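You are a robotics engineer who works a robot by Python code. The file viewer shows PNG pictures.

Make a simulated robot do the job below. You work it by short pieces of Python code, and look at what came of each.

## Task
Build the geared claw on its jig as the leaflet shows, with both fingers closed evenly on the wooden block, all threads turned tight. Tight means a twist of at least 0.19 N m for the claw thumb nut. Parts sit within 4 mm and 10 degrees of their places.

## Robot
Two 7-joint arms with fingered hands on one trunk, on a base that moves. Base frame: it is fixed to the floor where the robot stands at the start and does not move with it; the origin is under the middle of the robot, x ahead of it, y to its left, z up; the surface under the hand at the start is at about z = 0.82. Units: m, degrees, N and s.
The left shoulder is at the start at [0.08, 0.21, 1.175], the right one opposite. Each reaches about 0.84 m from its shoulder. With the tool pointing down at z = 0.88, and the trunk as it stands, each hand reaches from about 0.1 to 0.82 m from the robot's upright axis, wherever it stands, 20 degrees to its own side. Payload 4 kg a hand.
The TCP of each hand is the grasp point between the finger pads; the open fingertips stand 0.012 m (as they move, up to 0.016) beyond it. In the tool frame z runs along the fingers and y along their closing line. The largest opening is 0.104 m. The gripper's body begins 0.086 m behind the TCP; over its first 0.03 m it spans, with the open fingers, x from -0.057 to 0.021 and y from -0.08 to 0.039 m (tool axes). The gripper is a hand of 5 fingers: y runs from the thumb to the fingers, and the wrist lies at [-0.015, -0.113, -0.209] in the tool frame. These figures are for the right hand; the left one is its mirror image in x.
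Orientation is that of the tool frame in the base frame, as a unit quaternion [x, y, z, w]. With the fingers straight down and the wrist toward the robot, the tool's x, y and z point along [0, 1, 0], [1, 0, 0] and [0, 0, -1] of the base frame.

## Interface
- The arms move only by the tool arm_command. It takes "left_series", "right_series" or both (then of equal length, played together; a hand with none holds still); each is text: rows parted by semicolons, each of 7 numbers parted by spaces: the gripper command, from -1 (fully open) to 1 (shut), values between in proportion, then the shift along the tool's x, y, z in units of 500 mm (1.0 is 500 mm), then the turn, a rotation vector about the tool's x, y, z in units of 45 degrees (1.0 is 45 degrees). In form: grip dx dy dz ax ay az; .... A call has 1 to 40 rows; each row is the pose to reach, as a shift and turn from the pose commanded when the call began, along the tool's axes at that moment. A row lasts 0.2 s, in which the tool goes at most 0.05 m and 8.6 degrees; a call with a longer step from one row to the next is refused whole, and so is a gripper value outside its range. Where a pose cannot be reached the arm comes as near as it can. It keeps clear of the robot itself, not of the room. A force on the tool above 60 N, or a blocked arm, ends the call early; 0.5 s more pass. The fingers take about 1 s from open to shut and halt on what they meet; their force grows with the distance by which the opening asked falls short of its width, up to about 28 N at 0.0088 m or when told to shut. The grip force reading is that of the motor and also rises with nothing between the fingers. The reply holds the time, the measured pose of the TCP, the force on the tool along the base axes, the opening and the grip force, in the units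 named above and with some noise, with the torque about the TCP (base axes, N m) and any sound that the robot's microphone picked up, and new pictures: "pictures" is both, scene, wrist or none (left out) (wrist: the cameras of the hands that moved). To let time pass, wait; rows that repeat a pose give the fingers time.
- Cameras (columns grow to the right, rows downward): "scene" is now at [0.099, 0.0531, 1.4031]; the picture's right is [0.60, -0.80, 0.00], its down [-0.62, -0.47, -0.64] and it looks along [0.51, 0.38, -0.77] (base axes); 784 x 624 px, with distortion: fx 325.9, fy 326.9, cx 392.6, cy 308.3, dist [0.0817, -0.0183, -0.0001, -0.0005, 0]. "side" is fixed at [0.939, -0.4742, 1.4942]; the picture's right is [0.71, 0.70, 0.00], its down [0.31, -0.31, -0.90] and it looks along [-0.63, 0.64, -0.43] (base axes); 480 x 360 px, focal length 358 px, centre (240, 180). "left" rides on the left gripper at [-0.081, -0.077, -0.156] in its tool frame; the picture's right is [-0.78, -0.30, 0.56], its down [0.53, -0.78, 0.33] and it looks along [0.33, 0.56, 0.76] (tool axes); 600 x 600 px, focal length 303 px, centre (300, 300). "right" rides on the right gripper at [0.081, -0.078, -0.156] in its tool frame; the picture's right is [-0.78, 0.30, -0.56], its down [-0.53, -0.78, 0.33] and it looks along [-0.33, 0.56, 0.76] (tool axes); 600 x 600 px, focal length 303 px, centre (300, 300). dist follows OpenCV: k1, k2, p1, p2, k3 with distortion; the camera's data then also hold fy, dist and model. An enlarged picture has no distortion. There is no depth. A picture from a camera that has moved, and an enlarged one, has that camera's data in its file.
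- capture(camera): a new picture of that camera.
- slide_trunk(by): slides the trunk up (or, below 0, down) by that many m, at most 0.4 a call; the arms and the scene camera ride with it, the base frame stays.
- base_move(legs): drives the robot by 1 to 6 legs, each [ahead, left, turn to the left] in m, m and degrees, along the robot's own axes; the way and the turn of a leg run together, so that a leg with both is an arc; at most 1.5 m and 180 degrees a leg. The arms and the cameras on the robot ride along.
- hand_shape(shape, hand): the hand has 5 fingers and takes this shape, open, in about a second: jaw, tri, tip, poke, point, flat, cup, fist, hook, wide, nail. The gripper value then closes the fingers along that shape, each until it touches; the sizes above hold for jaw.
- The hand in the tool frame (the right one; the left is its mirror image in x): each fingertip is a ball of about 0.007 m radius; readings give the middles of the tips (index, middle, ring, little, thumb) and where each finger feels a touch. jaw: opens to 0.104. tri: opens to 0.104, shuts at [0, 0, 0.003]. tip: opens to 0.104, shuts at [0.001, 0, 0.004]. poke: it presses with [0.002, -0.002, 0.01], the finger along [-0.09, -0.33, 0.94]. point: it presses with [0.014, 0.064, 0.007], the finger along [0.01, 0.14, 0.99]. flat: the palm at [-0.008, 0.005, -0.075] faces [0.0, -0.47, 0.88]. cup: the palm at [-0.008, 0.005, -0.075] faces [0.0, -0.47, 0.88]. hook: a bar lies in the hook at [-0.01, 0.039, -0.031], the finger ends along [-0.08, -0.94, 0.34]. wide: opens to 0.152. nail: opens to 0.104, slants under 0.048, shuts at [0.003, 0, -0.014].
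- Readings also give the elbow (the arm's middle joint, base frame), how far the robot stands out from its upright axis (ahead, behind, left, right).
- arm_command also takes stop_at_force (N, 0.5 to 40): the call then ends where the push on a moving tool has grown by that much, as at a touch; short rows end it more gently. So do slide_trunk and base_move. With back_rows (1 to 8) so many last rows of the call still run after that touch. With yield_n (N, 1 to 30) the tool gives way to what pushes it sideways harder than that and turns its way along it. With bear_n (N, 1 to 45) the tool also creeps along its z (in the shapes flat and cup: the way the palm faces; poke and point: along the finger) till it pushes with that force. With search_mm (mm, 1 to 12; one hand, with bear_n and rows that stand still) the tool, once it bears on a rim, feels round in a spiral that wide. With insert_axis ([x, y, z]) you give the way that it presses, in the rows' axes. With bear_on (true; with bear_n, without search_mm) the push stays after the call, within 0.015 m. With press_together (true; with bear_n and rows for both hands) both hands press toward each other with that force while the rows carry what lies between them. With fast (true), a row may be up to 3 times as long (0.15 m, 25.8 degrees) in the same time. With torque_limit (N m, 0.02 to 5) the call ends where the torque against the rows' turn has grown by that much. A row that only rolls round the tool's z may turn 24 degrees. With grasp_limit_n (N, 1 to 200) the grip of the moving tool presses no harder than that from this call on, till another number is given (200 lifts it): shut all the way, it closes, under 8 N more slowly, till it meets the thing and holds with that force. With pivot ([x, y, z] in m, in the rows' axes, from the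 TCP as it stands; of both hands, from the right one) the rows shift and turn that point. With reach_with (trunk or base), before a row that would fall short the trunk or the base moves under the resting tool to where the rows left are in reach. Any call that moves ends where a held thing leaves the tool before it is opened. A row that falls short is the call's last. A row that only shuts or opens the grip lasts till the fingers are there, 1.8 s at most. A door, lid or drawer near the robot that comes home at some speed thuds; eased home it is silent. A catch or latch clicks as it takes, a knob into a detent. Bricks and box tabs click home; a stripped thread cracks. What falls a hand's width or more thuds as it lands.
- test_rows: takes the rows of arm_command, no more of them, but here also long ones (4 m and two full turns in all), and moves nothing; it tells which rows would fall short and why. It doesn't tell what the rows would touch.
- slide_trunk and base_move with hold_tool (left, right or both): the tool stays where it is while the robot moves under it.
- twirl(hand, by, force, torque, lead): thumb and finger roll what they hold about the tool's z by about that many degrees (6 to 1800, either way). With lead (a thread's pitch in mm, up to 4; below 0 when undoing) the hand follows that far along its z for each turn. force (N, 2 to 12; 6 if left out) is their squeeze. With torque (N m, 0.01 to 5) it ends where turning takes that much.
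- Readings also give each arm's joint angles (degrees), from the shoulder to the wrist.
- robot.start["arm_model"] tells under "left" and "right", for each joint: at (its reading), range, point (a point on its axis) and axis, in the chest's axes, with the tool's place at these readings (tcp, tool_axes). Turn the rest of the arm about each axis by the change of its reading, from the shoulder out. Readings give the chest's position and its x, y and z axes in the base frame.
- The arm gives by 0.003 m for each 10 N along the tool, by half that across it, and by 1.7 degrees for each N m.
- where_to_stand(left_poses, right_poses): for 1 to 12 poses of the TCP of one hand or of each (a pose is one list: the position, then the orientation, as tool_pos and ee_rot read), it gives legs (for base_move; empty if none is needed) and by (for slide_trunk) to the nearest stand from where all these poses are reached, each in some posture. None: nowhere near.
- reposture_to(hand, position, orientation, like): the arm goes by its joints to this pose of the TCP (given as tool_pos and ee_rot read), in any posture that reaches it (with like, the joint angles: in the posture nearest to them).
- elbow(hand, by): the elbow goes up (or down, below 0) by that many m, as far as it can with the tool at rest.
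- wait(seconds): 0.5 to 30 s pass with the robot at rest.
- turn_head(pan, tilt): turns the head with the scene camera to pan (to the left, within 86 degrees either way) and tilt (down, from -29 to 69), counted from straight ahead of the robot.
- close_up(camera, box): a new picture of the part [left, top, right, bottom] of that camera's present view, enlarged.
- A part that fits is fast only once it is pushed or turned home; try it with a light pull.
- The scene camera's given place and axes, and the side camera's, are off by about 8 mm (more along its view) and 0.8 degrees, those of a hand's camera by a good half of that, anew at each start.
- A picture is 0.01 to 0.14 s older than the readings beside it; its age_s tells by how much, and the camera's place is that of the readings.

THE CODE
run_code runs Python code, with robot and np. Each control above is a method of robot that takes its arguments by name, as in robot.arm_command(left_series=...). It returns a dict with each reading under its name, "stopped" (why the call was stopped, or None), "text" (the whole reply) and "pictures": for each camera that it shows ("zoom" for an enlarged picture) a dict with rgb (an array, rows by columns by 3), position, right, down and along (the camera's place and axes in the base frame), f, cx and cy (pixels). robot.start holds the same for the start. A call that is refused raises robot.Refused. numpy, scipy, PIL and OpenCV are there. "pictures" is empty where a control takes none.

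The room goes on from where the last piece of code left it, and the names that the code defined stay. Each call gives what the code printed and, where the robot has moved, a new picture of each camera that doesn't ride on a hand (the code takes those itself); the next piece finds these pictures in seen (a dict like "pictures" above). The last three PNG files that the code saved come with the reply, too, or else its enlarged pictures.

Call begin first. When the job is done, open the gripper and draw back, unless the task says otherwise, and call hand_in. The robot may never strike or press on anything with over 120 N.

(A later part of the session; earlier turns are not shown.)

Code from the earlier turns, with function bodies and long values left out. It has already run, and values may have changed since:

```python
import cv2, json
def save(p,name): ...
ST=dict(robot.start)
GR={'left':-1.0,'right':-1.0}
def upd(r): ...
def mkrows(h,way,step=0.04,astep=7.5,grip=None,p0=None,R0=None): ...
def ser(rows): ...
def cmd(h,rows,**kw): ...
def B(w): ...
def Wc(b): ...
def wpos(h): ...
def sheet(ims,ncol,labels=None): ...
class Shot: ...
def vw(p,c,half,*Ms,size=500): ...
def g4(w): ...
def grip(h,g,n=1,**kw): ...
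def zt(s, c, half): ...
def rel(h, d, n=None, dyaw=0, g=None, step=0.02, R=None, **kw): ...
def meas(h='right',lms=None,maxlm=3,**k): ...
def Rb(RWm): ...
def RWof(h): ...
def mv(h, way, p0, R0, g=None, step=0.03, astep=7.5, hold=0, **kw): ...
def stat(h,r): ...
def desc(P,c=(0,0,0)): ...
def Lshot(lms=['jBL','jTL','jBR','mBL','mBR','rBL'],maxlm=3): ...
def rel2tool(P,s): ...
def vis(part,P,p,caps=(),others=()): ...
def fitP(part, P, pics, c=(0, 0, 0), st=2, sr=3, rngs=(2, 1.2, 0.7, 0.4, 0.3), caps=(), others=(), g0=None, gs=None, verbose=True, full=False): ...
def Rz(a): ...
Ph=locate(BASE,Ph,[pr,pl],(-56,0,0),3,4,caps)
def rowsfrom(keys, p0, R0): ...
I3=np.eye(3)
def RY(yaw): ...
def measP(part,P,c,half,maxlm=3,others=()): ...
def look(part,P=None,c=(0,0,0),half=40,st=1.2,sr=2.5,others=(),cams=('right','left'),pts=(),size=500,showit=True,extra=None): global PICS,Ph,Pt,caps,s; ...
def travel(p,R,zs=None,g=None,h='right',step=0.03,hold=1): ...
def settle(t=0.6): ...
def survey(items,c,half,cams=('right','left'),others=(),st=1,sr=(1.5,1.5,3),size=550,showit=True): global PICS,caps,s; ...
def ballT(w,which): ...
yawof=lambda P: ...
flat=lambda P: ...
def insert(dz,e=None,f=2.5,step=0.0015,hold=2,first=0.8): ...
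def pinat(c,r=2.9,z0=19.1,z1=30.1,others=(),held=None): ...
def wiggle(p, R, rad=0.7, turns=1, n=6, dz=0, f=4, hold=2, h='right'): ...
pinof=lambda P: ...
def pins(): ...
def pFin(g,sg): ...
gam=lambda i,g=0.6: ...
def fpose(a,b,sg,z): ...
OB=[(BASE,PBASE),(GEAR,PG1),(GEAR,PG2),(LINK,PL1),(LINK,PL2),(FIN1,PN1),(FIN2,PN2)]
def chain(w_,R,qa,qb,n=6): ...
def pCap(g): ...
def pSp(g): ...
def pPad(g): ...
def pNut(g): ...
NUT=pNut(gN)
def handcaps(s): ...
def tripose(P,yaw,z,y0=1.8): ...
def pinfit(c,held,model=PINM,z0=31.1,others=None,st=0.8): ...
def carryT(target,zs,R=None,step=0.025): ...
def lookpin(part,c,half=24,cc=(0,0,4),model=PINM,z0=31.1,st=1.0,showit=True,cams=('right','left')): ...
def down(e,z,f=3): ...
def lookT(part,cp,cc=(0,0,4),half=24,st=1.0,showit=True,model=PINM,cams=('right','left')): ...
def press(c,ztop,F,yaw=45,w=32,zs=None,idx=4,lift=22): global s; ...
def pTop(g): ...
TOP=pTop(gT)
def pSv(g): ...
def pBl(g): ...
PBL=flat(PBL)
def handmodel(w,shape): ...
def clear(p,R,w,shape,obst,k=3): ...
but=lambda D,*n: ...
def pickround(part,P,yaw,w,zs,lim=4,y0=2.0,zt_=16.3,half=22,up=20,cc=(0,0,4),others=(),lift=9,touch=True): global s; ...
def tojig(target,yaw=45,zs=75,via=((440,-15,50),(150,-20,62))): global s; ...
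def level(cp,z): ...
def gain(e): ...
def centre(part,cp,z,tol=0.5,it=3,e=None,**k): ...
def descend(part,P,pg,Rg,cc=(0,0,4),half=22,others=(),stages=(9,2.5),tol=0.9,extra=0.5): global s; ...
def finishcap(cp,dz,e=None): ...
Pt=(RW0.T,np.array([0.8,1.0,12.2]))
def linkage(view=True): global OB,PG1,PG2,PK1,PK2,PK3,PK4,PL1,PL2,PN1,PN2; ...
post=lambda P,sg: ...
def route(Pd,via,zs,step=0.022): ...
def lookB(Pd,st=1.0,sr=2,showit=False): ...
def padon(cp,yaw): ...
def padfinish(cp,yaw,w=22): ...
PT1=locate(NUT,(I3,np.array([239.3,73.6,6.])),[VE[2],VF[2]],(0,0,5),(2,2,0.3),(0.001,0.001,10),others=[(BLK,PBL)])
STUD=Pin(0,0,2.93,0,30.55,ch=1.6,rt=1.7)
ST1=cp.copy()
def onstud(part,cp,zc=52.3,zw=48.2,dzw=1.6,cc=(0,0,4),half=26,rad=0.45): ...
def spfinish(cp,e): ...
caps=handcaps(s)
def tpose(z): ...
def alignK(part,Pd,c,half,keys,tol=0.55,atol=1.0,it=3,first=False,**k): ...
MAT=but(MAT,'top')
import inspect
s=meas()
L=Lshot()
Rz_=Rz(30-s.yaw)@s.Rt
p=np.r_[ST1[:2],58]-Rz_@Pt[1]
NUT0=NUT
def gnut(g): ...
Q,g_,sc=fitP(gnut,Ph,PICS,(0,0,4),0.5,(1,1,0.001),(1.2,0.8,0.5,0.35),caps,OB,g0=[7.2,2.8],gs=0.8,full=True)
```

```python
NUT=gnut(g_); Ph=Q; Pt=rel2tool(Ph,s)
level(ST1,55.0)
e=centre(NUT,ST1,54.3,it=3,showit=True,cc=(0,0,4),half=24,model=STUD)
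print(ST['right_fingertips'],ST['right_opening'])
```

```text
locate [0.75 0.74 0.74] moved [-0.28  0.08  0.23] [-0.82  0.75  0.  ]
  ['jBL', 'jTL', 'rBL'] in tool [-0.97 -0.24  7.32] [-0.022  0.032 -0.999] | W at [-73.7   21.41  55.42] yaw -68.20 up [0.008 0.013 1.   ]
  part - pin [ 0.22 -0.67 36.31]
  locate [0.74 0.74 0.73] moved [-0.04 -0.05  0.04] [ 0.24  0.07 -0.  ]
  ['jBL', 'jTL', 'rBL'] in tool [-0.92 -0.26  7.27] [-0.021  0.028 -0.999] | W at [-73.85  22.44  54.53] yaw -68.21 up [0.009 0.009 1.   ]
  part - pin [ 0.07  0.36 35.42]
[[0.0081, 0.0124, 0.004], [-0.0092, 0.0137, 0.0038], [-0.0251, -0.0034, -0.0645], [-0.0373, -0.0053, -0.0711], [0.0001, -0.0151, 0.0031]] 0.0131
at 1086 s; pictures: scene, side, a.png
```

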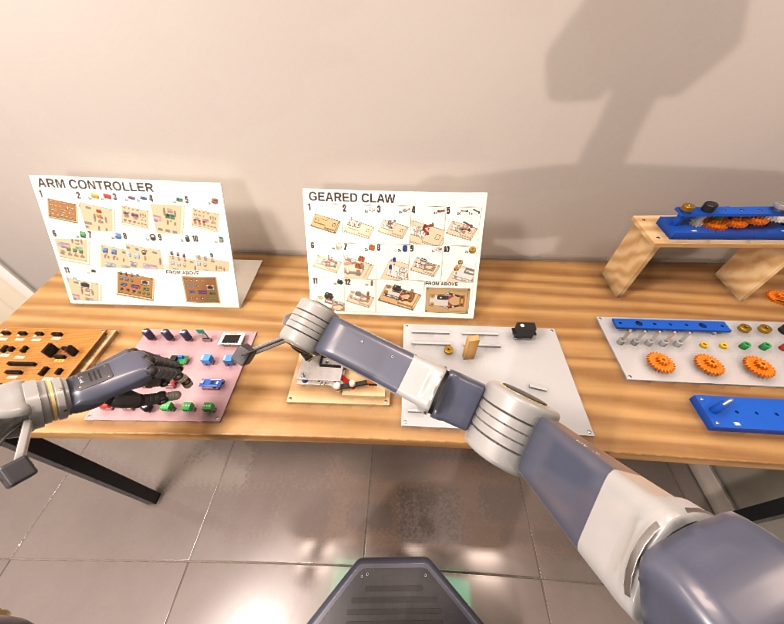

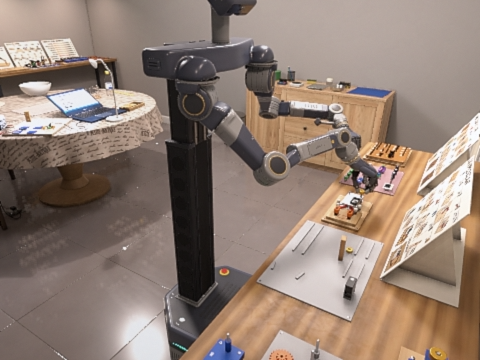

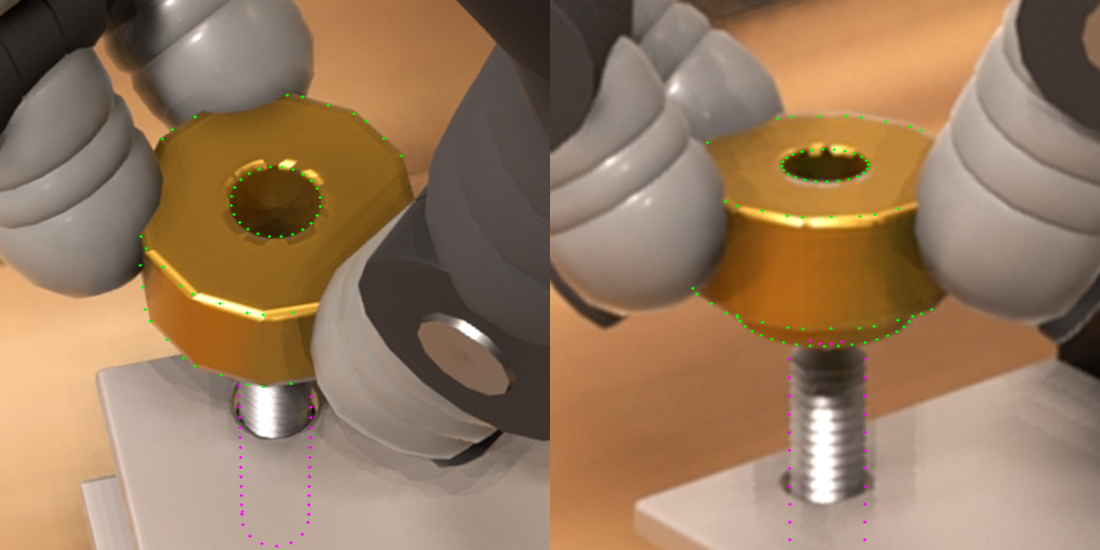

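```python
r=mv('right',[(s.p+[0,0,-8],s.Rt)],s.p,s.Rt,step=0.0006,hold=2,stop_at_force=1.5); stat('right',r); r=settle(0.6); stat('right',r)
e=lookT(NUT,ST1,cc=(0,0,4),half=24,model=STUD,st=1.5)
```

```text
F [-0.3 -0.2 -0.4] T [-0.   -0.01 -0.01] open 0.0131 gf 6.1 touch [(0, [6.7, 7.1, 3.9]), (1, [-7.3, 8.6, 3.5]), (4, [-1.1, -10.0, 3.1])] z [-74.6  22.5  57.3] 
  F [-0.  -0.1 -0.1] T [-0.03 -0.    0.  ] open 0.0131 gf 5.7 touch [(0, [6.0, 7.1, 4.5]), (1, [-6.9, 9.1, 3.0]), (4, [-1.0, -10.6, 2.4])] z [-74.6  22.5  57.4] 
  locate [0.73 0.73 0.73] moved [ 0.03  0.01 -0.01] [-0.67 -0.25  0.  ]
  ['jBL', 'jTL', 'rBL'] in tool [-0.95 -0.27  7.29] [-0.023  0.04  -0.999] | W at [-73.52  21.6   46.46] yaw -68.20 up [0.005 0.02  1.   ]
  part - pin [ 0.4  -0.48 27.36]
at 1090 s; pictures: scene, side, a.png
```

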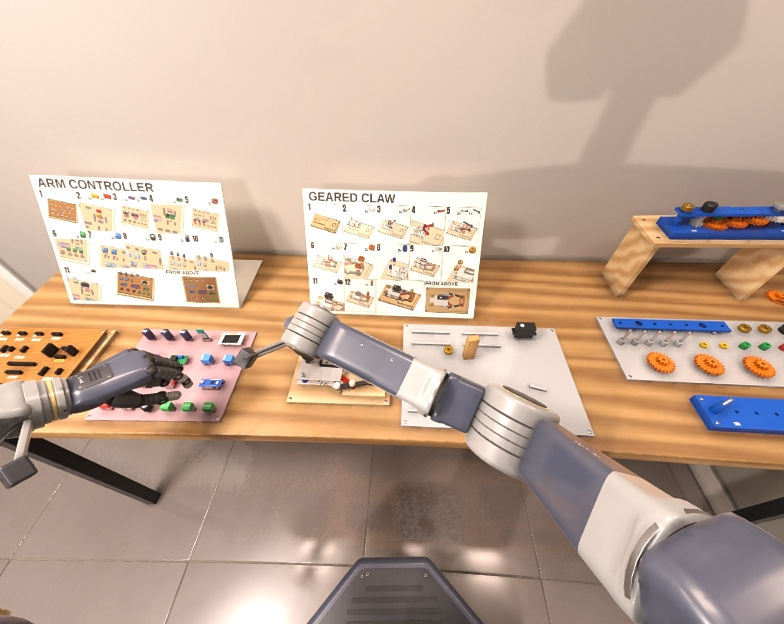

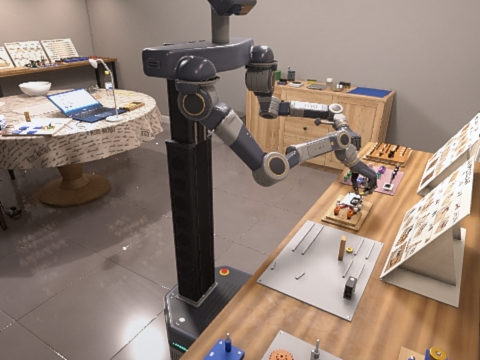

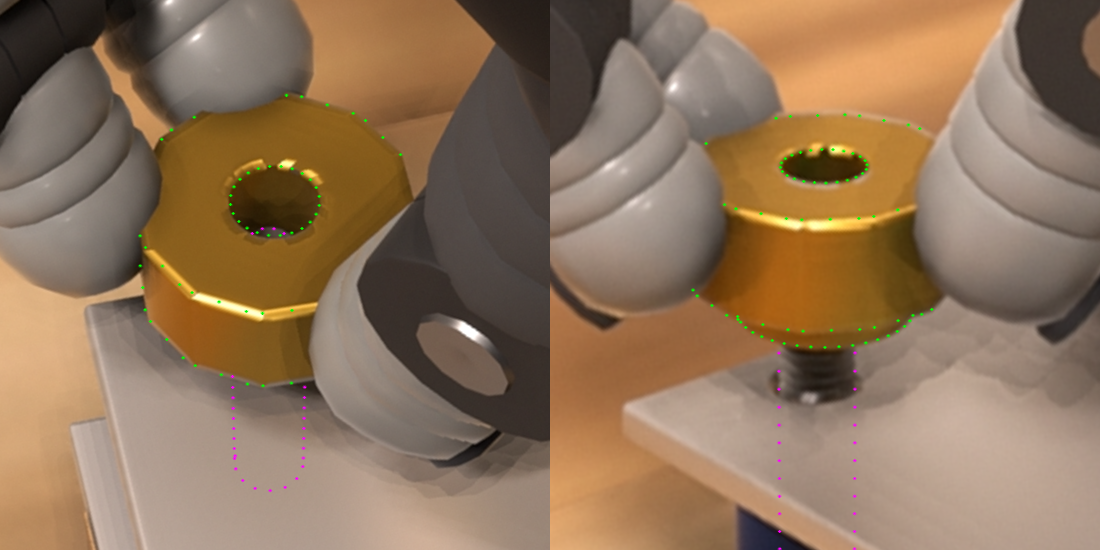

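```python
r=mv('right',[(s.p+[-0.15,0.2,-7],s.Rt)],s.p,s.Rt,step=0.0005,hold=2,stop_at_force=1.5); stat('right',r); r=settle(0.6); stat('right',r)
e=lookT(NUT,ST1,cc=(0,0,4),half=24,model=STUD,st=1.5)
print(TOP)
```

```text
STOPPED: stopped in row 9 (right hand): the force on the tool changed by as much as was asked; the commanded pose now lies on the row's line, as far along as the tool got
  F [ 0.6 -0.2  0.1] T [0.   0.   0.01] open 0.0132 gf 5.8 touch [(0, [5.9, 6.4, 4.2]), (1, [-6.6, 9.2, 3.5]), (4, [-0.7, -9.7, 3.3])] z [-74.7  23.5  53.7] stopped in row 9 (right hand): the force on the tool changed by as much as was asked; the commanded pose now lies on the row's line, as far along as the tool got
  F [ 0.3 -0.6  0.4] T [ 0.03 -0.01  0.01] open 0.0126 gf 6.6 touch [(0, [6.6, 7.0, 4.3]), (1, [-6.9, 9.0, 2.2]), (4, [-2.4, -10.5, 3.5])] z [-74.5  23.5  53.7] 
  locate [0.73 0.73 0.73] moved [-0.29  0.03 -0.09] [-0.44  0.81  0.  ]
  ['jBL', 'jTL', 'rTL'] in tool [-0.71 -0.1   7.38] [-0.039  0.039 -0.998] | W at [-73.9   21.98  43.24] yaw -68.21 up [0.02  0.03  0.999]
  part - pin [ 0.02 -0.1  24.14]
[{'t': 'p', 'p': array([[-87.446 , -28.3098],
       [  4.4079, -28.3098],
       [  4.4079,  28.3098],
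       [-87.446 ,  28.3098]]), 'z': (0, np.float64(2.711571810833334)), 'step': 2.5}, {'t': 'c', 'c': array([-74.,  22.]), 'r': np.float64(3.426586699165564), 'z': (0, np.float64(2.711571810833334)), 'neg': True, 'bot': False}, {'t': 'c', 'c': array([-74., -22.]), 'r': np.float64(3.426586699165564), 'z': (0, np.float64(2.711571810833334)), 'neg': True, 'bot': False}, {'t': 'c', 'c': array([-32.,  15.]), 'r': 4.1, 'z': (0, np.float64(2.711571810833334)), 'neg': True, 'bot': False}, {'t': 'p', 'p': array([[-45.0006,   2.1531],
       [  0.7685,   2.1531],
       [  0.7685,  27.2014],
       [-45.0006,  27.2014]]), 'z': (np.float64(2.711571810833334), np.float64(12.465978618548052))}, {'t': 'p', 'p': array([[-42.751 ,   4.4027],
       [ -1.4812,   4.4027],
       [ -1.4812,  24.9518],
       [-42.751 ,  24.9518]]), 'z': (np.float64(2.711571810833334), np.float64(12.475978618548051)), 'neg': True, 'side': False}]
at 1093 s; pictures: scene, side, a.png
```

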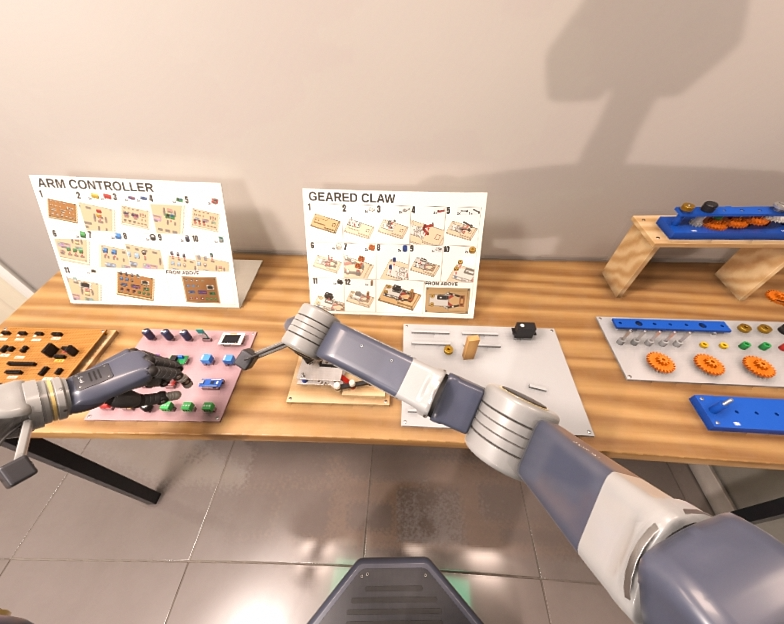

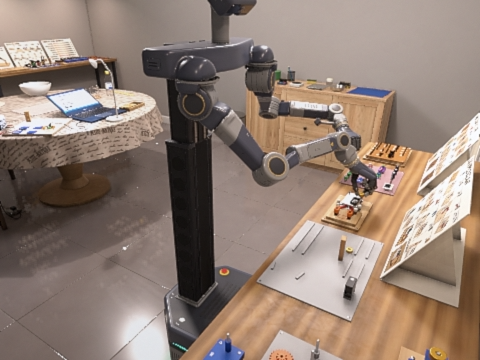

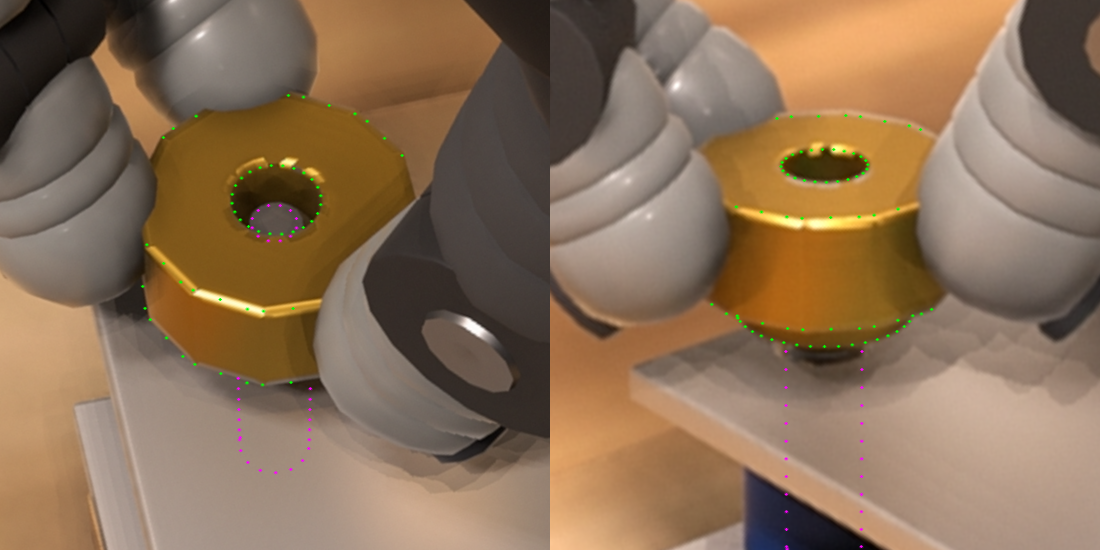

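```python
def turnrows(ang,n,dz=0,g=None,c=None,hold=1):
    # turn by ang (deg, + = counter-clockwise from above) about the vertical through c
    g=GR['right'] if g is None else g; c=np.r_[Ph[1][:2],s.p[2]] if c is None else np.r_[c[:2],s.p[2]]
    keys=[(c+Rz(ang*k/n)@(s.p-c)+[0,0,dz*k/n],Rz(ang*k/n)@s.Rt,g) for k in range(1,n+1)]
    return rowsfrom(keys+[keys[-1]]*hold,s.p,s.Rt)
r=mv('right',[(s.p+[0,0,-0.7],s.Rt)],s.p,s.Rt,step=0.0007,hold=3); stat('right',r); s=meas()
r=cmd('right',turnrows(-40,8,-0.15,hold=3),torque_limit=0.1); stat('right',r); print(r['text'][:200]); r=settle(0.6); stat('right',r)
e=lookT(NUT,ST1,cc=(0,0,4),half=24,model=STUD,st=1.5); print(s.yaw)
```

```text
F [ 0.6 -0.5  1.6] T [ 0.    0.01 -0.06] open 0.0126 gf 6.0 touch [(0, [5.7, 7.2, 4.1]), (1, [-8.0, 9.4, 3.0]), (4, [-2.3, -10.2, 3.6])] z [-74.5  23.5  53.5] 
  F [-0.3  0.2  0.2] T [-0.01 -0.01  0.02] open 0.013 gf 5.9 touch [(0, [4.2, 8.0, 4.2]), (1, [-5.9, 9.2, 2.9]), (4, [-1.7, -9.2, 2.9])] z [-75.   24.1  53.4] 
clock: 1096.7
left_tool_pos: [0.2739, 0.8483, 0.9271]
left_ee_rot: [0.851, 0.479, 0.104, 0.189]
left_force: [0.7, 0.1, 1.1]
left_mean force: [-0.37, -0.02, -0.01]
left_ft_torque: [-0.02, 0.01, 0.03]
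l
  F [ 0.4 -0.2  0.3] T [ 0.01 -0.04  0.05] open 0.013 gf 5.8 touch [(0, [4.5, 7.8, 4.5]), (1, [-5.9, 9.0, 2.4]), (4, [-0.3, -9.1, 2.5])] z [-75.   24.1  53.4] 
  locate [0.72 0.72 0.72] moved [ 0.09 -0.13  0.34] [-0.65 -1.5   0.  ]
  ['jBL', 'jTL', 'rBL'] in tool [-0.83 -0.2   7.05] [-0.011  0.046 -0.999] | W at [-73.84  21.92  43.19] yaw -108.49 up [0.01  0.023 1.   ]
  part - pin [ 0.08 -0.15 24.08]
-10.004567768430167
at 1097 s; pictures: scene, side, a.png
```

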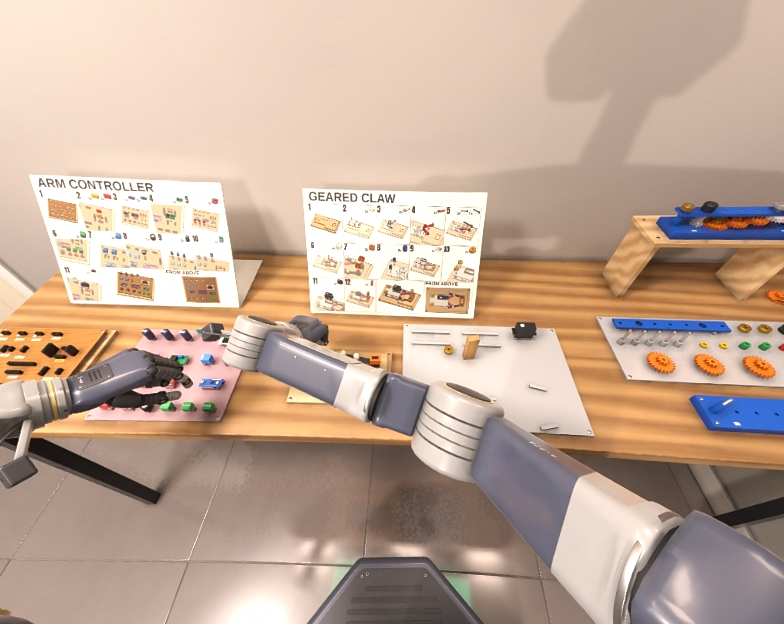

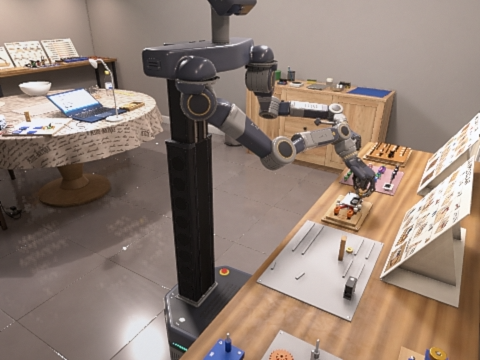

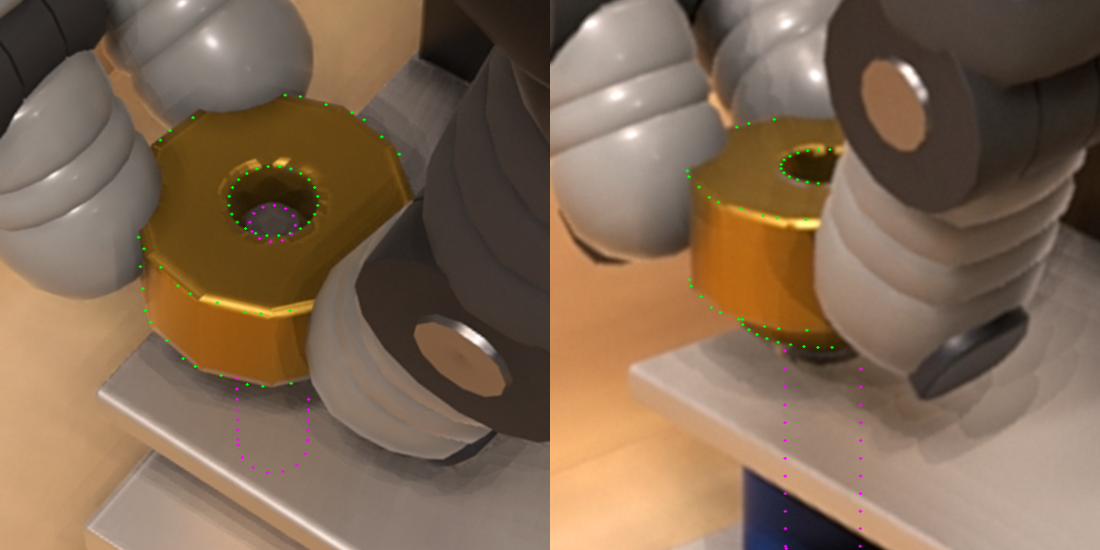

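```python
r=grip('right',g4(27),4); stat('right',r)
r=rel('right',[0,0,26],step=0.006,hold=1)
travel(np.r_[ST1[:2],85],RY(30)); 
r=upd(robot.hand_shape(shape='tip',hand='right')); GR['right']=-1
r=grip('right',g4(30),4); settle(0.5); print(ST['right_fingertips'],ST['right_opening'])
PN1=look(NUT,(Ph[0],Ph[1]),(0,0,4),24,st=1.0,sr=(2,2,6),others=OB)
```

```text
F [0.1 0.2 0. ] T [ 0.02 -0.05  0.02] open 0.0267 gf 0.1 touch [] z [-75.   24.1  53.3] 
right t=1102 W [-72.7  22.7  84.5] yaw 30.1 z [-0.002  0.004 -1.   ] F [-0.1  0.2  0.7] T [ 0.02 -0.   -0.02] open 0.0267 gf 0.0 | stop: None
[[0.0, 0.0224, 0.0043], [-0.0095, -0.003, -0.0469], [-0.0247, -0.0068, -0.0549], [-0.0365, -0.0096, -0.0615], [-0.0001, -0.0227, 0.0024]] 0.0297
  locate [0.78 0.77 0.72] moved [0.04 0.06 0.08] [ 1.82 -0.95  7.47]
  ['jBL', 'jTL', 'rBL'] in tool [ 0.64  0.14 37.33] [ 0.008  0.002 -1.   ] | W at [-73.74  22.11  43.27] yaw -101.03 up [-0.007 -0.009  1.   ]
at 1106 s; pictures: scene, side, a.png
```

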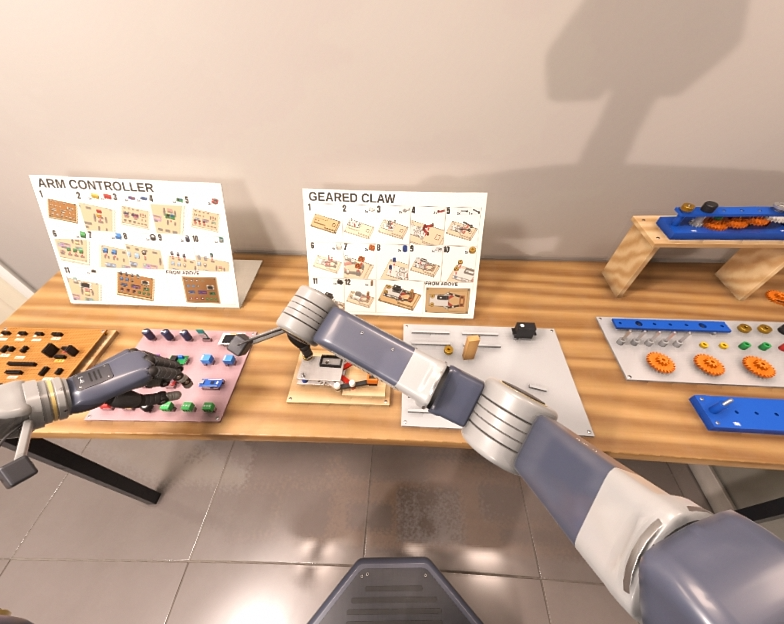

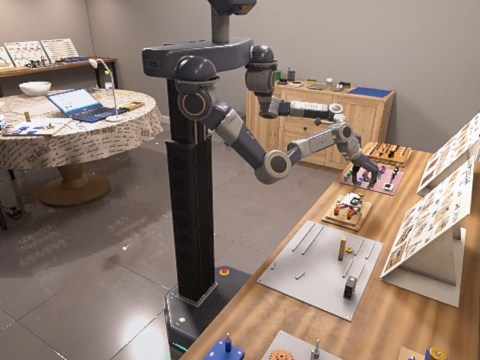

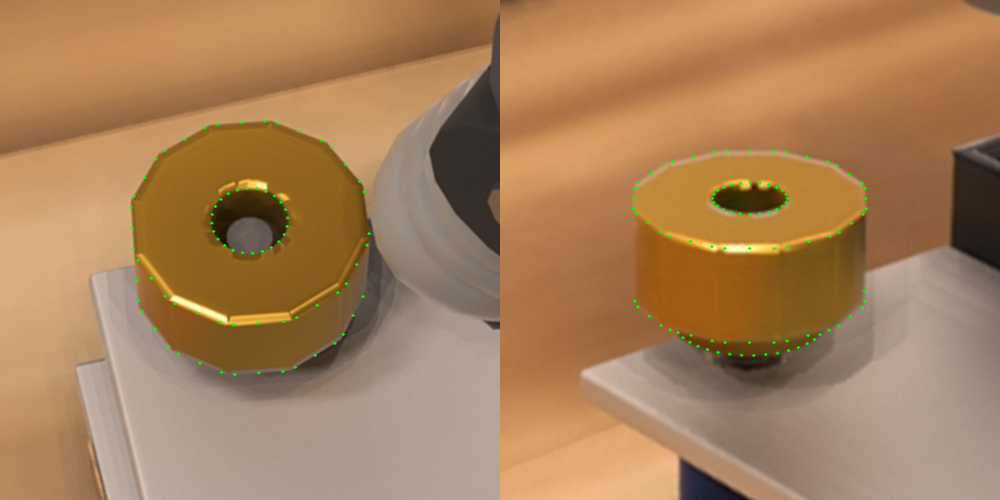

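```python
pg=np.r_[PN1[1][:2],PN1[1][2]+9.8]; Rg=RY(30)
descend(NUT,PN1,pg,Rg,cc=(0,0,4),half=24,others=OB,stages=(14,3))
r=upd(robot.twirl(hand='right',by=360,force=6,torque=0.1,lead=1.0)); print({k:v for k,v in r.items() if k not in ('text','pictures') and not k.startswith('left')})
print(r['text'][-600:])
settle(0.5); PN1=look(NUT,(PN1[0],PN1[1]-[0,0,0.7]),(0,0,4),24,st=1.0,sr=(1,1,10),others=OB)
```

```text
measP ['jBL', 'jTL', 'rBL'] part seen off by [ 0.04  0.05 -0.  ] score 0.88
   at [-0.1   0.16 14.18]
  measP ['jBL', 'jTL', 'rBL'] part seen off by [ 0.01  0.01 -0.03] score 0.86
   at [-0.44 -0.13  2.7 ]
  F [-0.1  0.2 -0. ] T [ 0.03  0.02 -0.03] open 0.0297 gf 0.0 touch [] z [-72.9  22.4  53. ] 
  measP ['jBL', 'jTL', 'rBL'] part seen off by [ 0.02  0.01 -0.03] score 0.85
   at [-0.04 -0.01  0.2 ]
{'stopped': None, 'clock': 1133.3, 'right_tool_pos': [0.4284, 0.6921, 0.8744], 'right_ee_rot': [0.394, 0.919, 0.0, 0.002], 'right_force': [-0.8, -0.2, -0.1], 'right_mean force': [1.06, 0.76, 0.25], 'right_ft_torque': [-0.03, -0.02, 0.01], 'right_opening': 0.0202, 'right_grasp_force': 0.2, 'right_shape': 'tip', 'right_fingertips': [[0.0031, 0.0169, 0.005], [-0.0092, -0.0033, -0.0504], [-0.0241, -0.0082, -0.0579], [-0.0354, -0.0083, -0.0638], [-0.004, -0.0196, 0.0033]], 'right_joint angles': [-20.2, 50.0, -49.5, 56.7, 14.0, -62.8, 37.4], 'right_elbow': [0.2931, 0.3057, 1.0486], 'trunk travel left (down, up)': [-0.627, 0.213], 'robot x, y, heading': [-0.0253, 0.367, 16.5], 'stands out': [0.581, 0.27, 0.59, 0.291], 'chest position': [-0.0275, 0.3678, 1.2516], 'chest axes': [[0.9588, 0.2842, -0.0021], [-0.2842, 0.9588, -0.0018], [0.0015, 0.0023, 1.0]], 'head pan, tilt': [0.0, 48.0], 'fingers rolled': 359.0, 'strokes': 9}
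ight_shape: tip
right_fingertips: [[0.0031, 0.0169, 0.005], [-0.0092, -0.0033, -0.0504], [-0.0241, -0.0082, -0.0579], [-0.0354, -0.0083, -0.0638], [-0.004, -0.0196, 0.0033]]
right_joint angles: [-20.2, 50.0, -49.5, 56.7, 14.0, -62.8, 37.4]
right_elbow: [0.2931, 0.3057, 1.0486]
trunk travel left (down, up): [-0.627, 0.213]
robot x, y, heading: [-0.0253, 0.367, 16.5]
stands out: [0.581, 0.27, 0.59, 0.291]
chest position: [-0.0275, 0.3678, 1.2516]
chest axes: [[0.9588, 0.2842, -0.0021], [-0.2842, 0.9588, -0.0018], [0.0015, 0.0023, 1.0]]
head pan, tilt: [0.0, 48.0]
fingers rolled: 359.0
strokes: 9
  locate [0.67 0.67 0.62] moved [ 0.1 -0.1 -0.5] [-1.29  0.05 -7.75]
  ['jBL', 'jTL', 'rBL'] in tool [ 0.11 -0.19  6.47] [-0.004  0.018 -1.   ] | W at [-73.65  21.92  42.08] yaw -108.77 up [-0.006  0.014  1.   ]
at 1134 s; pictures: scene, side, a.png
```

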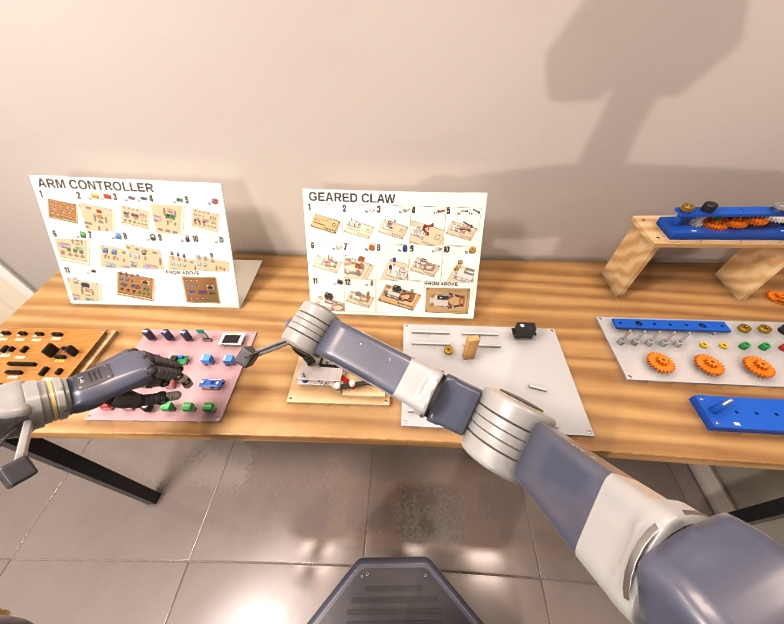

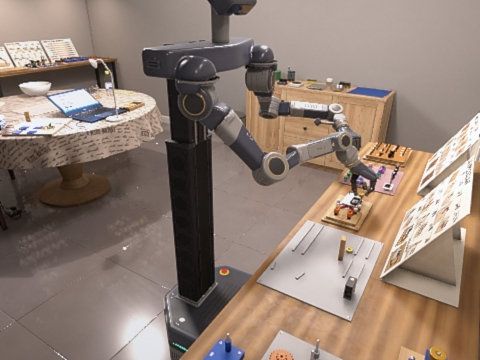

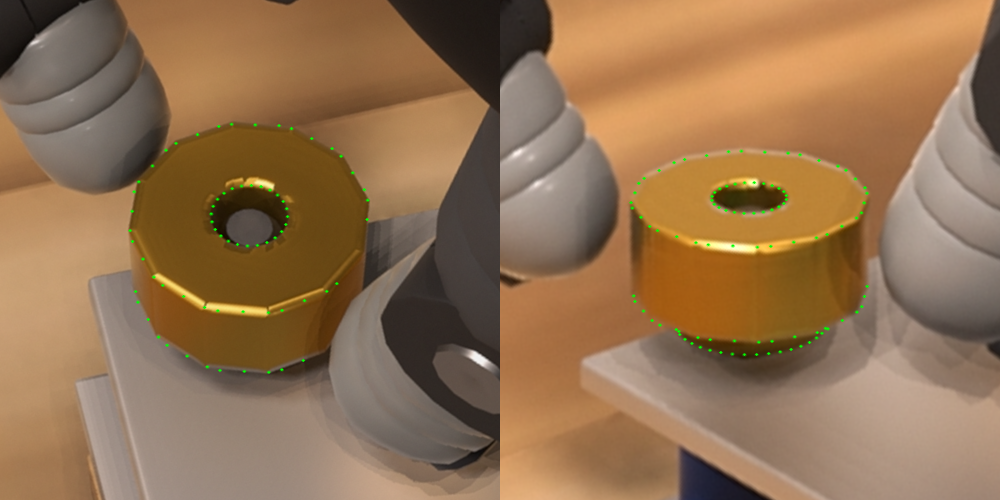

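```python
def tw(by,**k):
    r=upd(robot.twirl(hand='right',by=by,**k)); print({k:v for k,v in r.items() if k not in ('text','pictures') and not k.startswith(('left','chest','trunk','robot','stands','head','right_joint','right_elbow','right_ee'))}); return r
r=tw(1080,force=6,torque=0.1,lead=1.1)
settle(0.5); PN1=look(NUT,(PN1[0],np.r_[PN1[1][:2],39.8]),(0,0,4),26,st=1.0,sr=(1,1,12),others=OB); print(s.p)
```

```text
{'stopped': None, 'clock': 1204.3, 'right_tool_pos': [0.4283, 0.6927, 0.8717], 'right_force': [1.0, -0.8, 5.4], 'right_mean force': [0.85, 0.25, 4.15], 'right_ft_torque': [-0.11, 0.11, 0.05], 'right_opening': 0.0277, 'right_grasp_force': 0.0, 'right_shape': 'tip', 'right_fingertips': [[-0.0002, 0.0211, 0.0037], [-0.0079, -0.0044, -0.0477], [-0.0253, -0.0063, -0.0544], [-0.0366, -0.0092, -0.0624], [0.0011, -0.0231, 0.0041]], 'right_touch': [None, None, None, None, [0.0049, -0.0273, 0.0135]], 'fingers rolled': 983.0, 'strokes': 23}
  locate [0.79 0.79 0.78] moved [-0.08  0.05 -0.18] [ 1.   -0.49  0.16]
  ['jBL', 'jTL', 'rTL'] in tool [-1.39 -0.68  6.18] [ 0.021 -0.008 -1.   ] | W at [-73.69  22.04  39.62] yaw -108.61 up [-0.014 -0.003  1.   ]
[-75.2904  21.9055  49.8057]
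at 1205 s; pictures: scene, side, a.png
```

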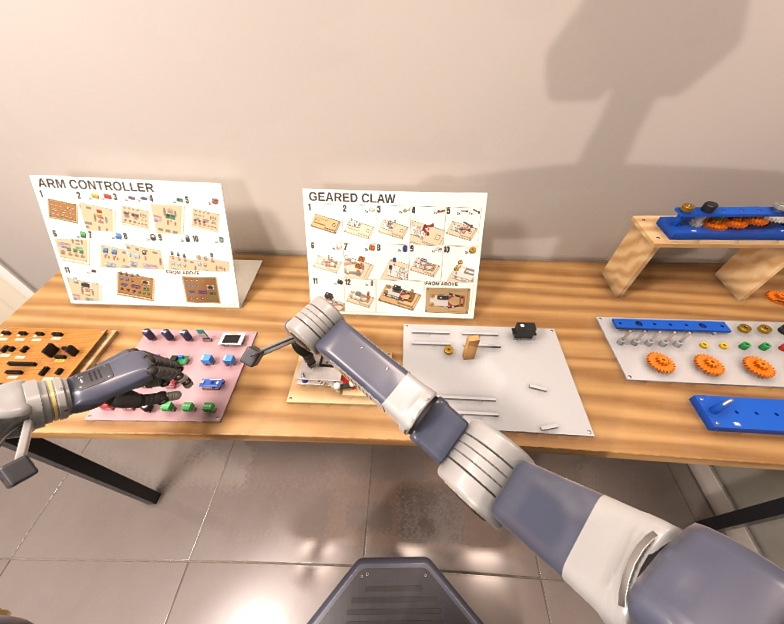

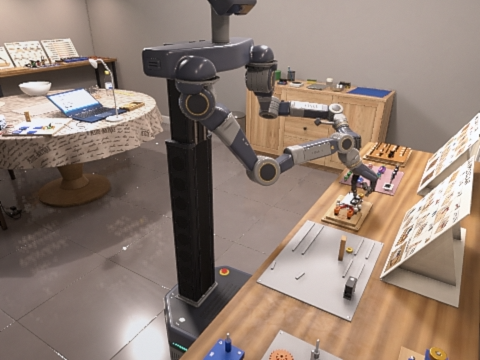

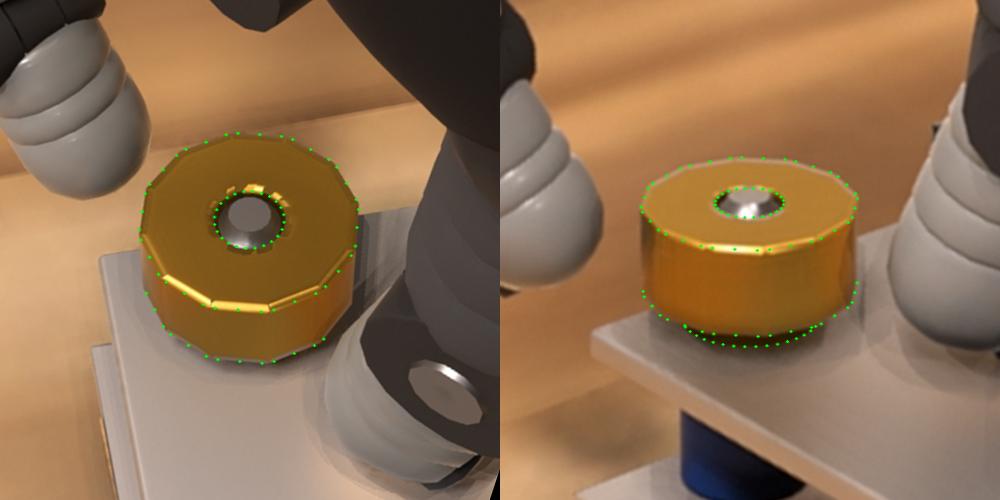

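```python
print([l for l in r['text'].split('\n') if not l.startswith(('left','right','chest','trunk','robot','stands','head'))])
r=rel('right',[0,0,2.5],n=2,hold=2); stat('right',r); r=settle(0.5); stat('right',r)
```

```text
['clock: 1204.3', 'fingers rolled: 983.0', 'strokes: 23']
  F [0.2 0.2 0.4] T [-0.03  0.01 -0.03] open 0.032 gf 0.0 touch [] z [-74.4  22.9  52.3] 
  F [-0.1  0.2  0.2] T [ 0.02 -0.04 -0.01] open 0.032 gf 0.0 touch [] z [-74.5  22.8  52.2]
at 1206 s; pictures: scene, side
```

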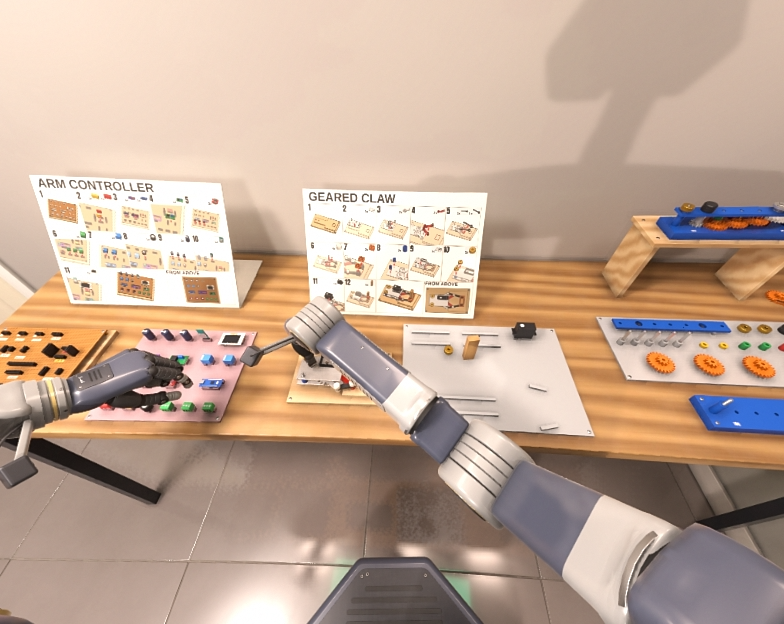

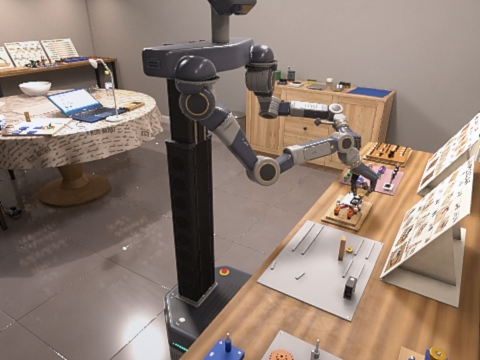

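```python
r=rel('right',[0,0,40],step=0.008,hold=1)
OB.append((NUT,PN1))
r=upd(robot.hand_shape(shape='tri',hand='right')); GR['right']=-1
r=grip('right',g4(28),4)
print(list(MAT.keys())); print(desc(PT1),desc(PBL))
for yaw in (80,90,100,105,110,115,120,125,0,-20,20,40):
    p,R=tripose(PT1,yaw,PT1[1][2]+10.5,0.5)
    print(yaw,clear(p,R,27,'tri',{k:v for k,v in MAT.items() if k not in('T1','nut1','mat')},5))
```

```text
['nut2', 'servo', 'block', 'nut1', 'rail']
at [239.96  73.26   5.95] yaw 0.83 up [-0. -0.  1.] at [284.34  60.46   3.74] yaw 7.59 up [0. 0. 1.]
80 [('block', -18.7), ('rail', -3.6), ('servo', 86.3), ('nut2', 112.6)]
90 [('block', -12.2), ('rail', -0.1), ('servo', 86.5), ('nut2', 114.2)]
100 [('block', -5.5), ('rail', 3.6), ('servo', 88.1), ('nut2', 117.1)]
105 [('block', -2.2), ('rail', 4.6), ('servo', 89.4), ('nut2', 119.0)]
110 [('block', 1.1), ('rail', 2.8), ('servo', 91.0), ('nut2', 121.3)]
115 [('rail', 1.1), ('block', 4.3), ('servo', 92.9), ('nut2', 123.8)]
120 [('rail', 1.9), ('block', 7.4), ('servo', 95.1), ('nut2', 126.6)]
125 [('rail', 2.8), ('block', 10.4), ('servo', 97.6), ('nut2', 129.6)]
0 [('rail', -5.7), ('block', -3.0), ('servo', 91.0), ('nut2', 117.6)]
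-20 [('block', -11.4), ('rail', -5.7), ('servo', 91.4), ('nut2', 117.7)]
20 [('rail', -5.7), ('block', -0.4), ('servo', 93.3), ('nut2', 122.3)]
40 [('block', -11.1), ('rail', -5.7), ('servo', 98.9), ('nut2', 119.8)]
at 1211 s; pictures: scene, side
```

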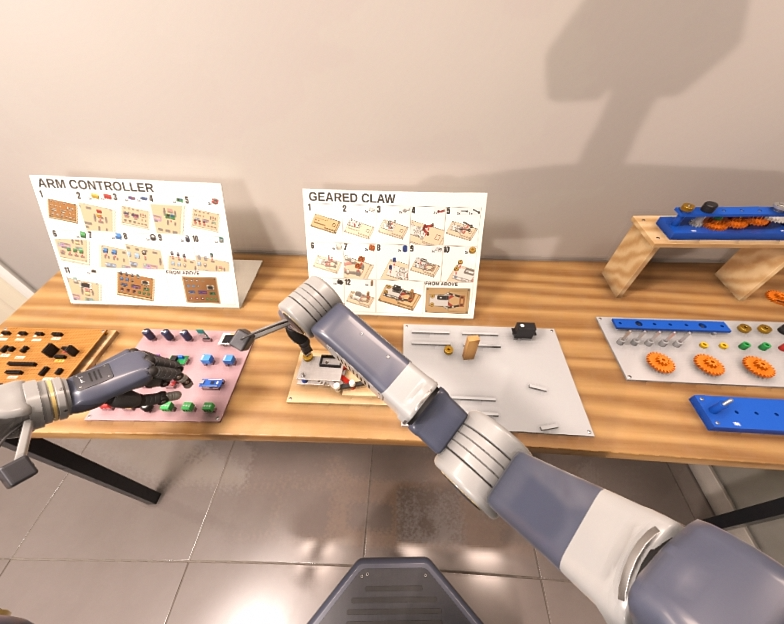

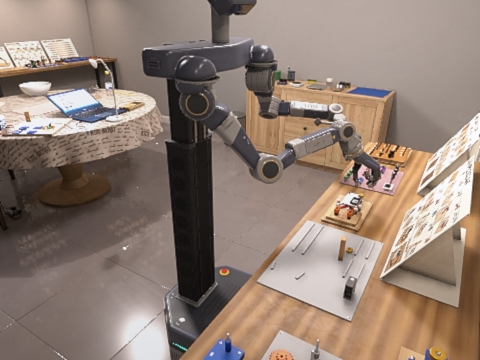

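```python
print(MAT['rail'])
ob=but(MAT,'nut1','nut2')
for yaw in (115,120,125,130):
    p,R=tripose(PT1,yaw,PT1[1][2]+10.8,0.5)
    print(yaw,[clear(p+[0,0,dz],R,26,'tri',ob,2) for dz in (0,15,30,45,60)])
    rows=mkrows('right',[(B([200,60,110]),Rb(RY(80))),(B(p+[0,0,80]),Rb(R)),(B(p),Rb(R))],0.03,7.5)
    print(robot.test_rows(right_series=ser(rows))['text'][:400])
```

```text
([{'t': 'p', 'p': array([[153.,  89.],
       [246.,  89.],
       [246.,  95.],
       [153.,  95.]]), 'z': (0, 10.3)}, {'t': 'p', 'p': array([[153., 126.],
       [246., 126.],
       [246., 132.],
       [153., 132.]]), 'z': (0, 10.3)}, {'t': 'p', 'p': array([[272.,  93.],
       [366.,  93.],
       [366.,  99.],
       [272.,  99.]]), 'z': (0, 10.4)}, {'t': 'p', 'p': array([[272., 124.],
       [366., 124.],
       [366., 130.],
       [272., 130.]]), 'z': (0, 10.4)}], (array([[1., 0., 0.],
       [0., 1., 0.],
       [0., 0., 1.]]), array([0., 0., 0.])))
115 [[('rail', 1.4), ('block', 4.2)], [('block', 4.2), ('rail', 8.4)], [('block', 6.0), ('rail', 23.4)], [('block', 10.2), ('rail', 38.4)], [('block', 10.2), ('rail', 53.3)]]
every row is in reach
right fingertips at the last pose, as now bent (base frame): [[0.531, 0.409, 0.834], [0.545, 0.42, 0.834], [0.575, 0.408, 0.893], [0.584, 0.414, 0.9], [0.565, 0.38, 0.835]]
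120 [[('rail', 2.3), ('block', 7.3)], [('block', 7.3), ('rail', 8.4)], [('block', 7.3), ('rail', 23.4)], [('block', 11.9), ('rail', 38.4)], [('block', 11.9), ('rail', 53.3)]]
every row is in reach
right fingertips at the last pose, as now bent (base frame): [[0.53, 0.407, 0.834], [0.543, 0.419, 0.834], [0.574, 0.41, 0.893], [0.583, 0.416, 0.9], [0.566, 0.382, 0.835]]
125 [[('rail', 3.1), ('block', 10.3)], [('rail', 8.5), ('block', 10.3)], [('block', 10.3), ('rail', 23.4)], [('block', 13.6), ('rail', 38.4)], [('block', 13.6), ('rail', 53.3)]]
every row is in reach
right fingertips at the last pose, as now bent (base frame): [[0.529, 0.405, 0.834], [0.541, 0.418, 0.834], [0.573, 0.412, 0.893], [0.581, 0.419, 0.9], [0.568, 0.383, 0.835]]
130 [[('rail', 2.1), ('block', 13.0)], [('rail', 9.6), ('block', 13.2)], [('block', 13.2), ('rail', 23.4)], [('block', 15.2), ('rail', 38.4)], [('block', 15.2), ('rail', 53.3)]]
every row is in reach
right fingertips at the last pose, as now bent (base frame): [[0.529, 0.403, 0.834], [0.54, 0.417, 0.834], [0.572, 0.414, 0.893], [0.579, 0.422, 0.9], [0.569, 0.385, 0.835]]
at 1211 s; pictures: scene, side
```

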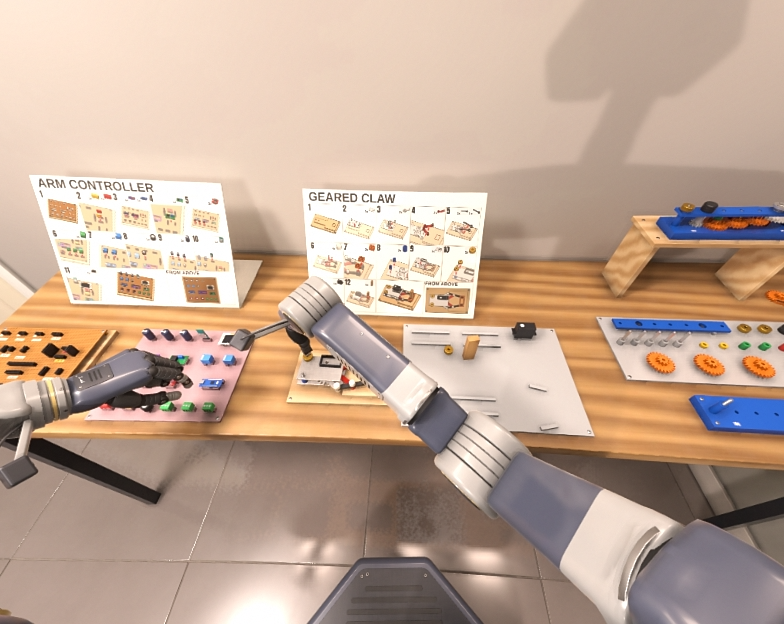

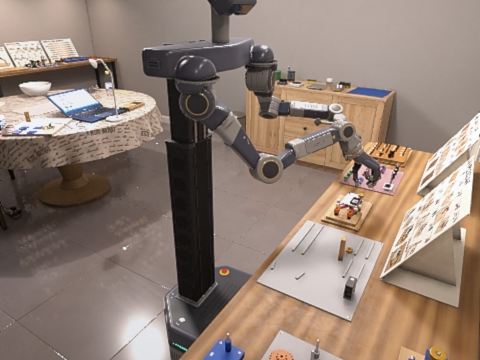

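```python
pg,Rg=tripose(PT1,125,PT1[1][2]+10.8,0.5)
r=mv('right',[([100,30,112],RY(70)),([200,60,112],RY(110)),(np.r_[pg[:2]+[-4,0],105],Rg)],wpos('right'),RWof('right'),g=g4(26),step=0.022,hold=1); stat('right',r)
print(ST['right_joint angles']); settle(0.5)
r=mv('right',[(np.r_[pg[:2]+[-4,0],62],Rg)],wpos('right'),RWof('right'),step=0.005,hold=1,stop_at_force=2); stat('right',r); settle(0.5)
s=measP(NUT,PT1,(0,0,4),26); print(s.p-pg)
S=Shot('scene',maxlm=3,verbose=False,near=PT1[1]); 
pz=zt(S,[265,65,50],70)
save(sheet([vw(s.pic,PT1[1]+[0,0,4],26,vis(NUT,PT1,s.pic,handcaps(s),()),size=500),vw(pz,[265,65,50],66,size=500),cv2.resize(s.raw['rgb'],(500,500))],3),'a.png')
```

```text
F [-0.5  0.7 -0.6] T [0.   0.01 0.  ] open 0.0267 gf 0.2 touch [] z [236.   74.3 103.7] 
[7.1, 63.9, -23.0, 30.7, 54.9, -108.1, -111.0]
  F [0.8 0.1 0.3] T [-0.    0.04  0.01] open 0.0267 gf 0.0 touch [] z [237.   72.9  62. ] 
  measP ['mBL', 'jBR', 'rBR'] part seen off by [-0.31  0.08  0.19] score 0.23
[-4.2269 -1.8535 44.8066]
at 1219 s; pictures: scene, side, a.png
```

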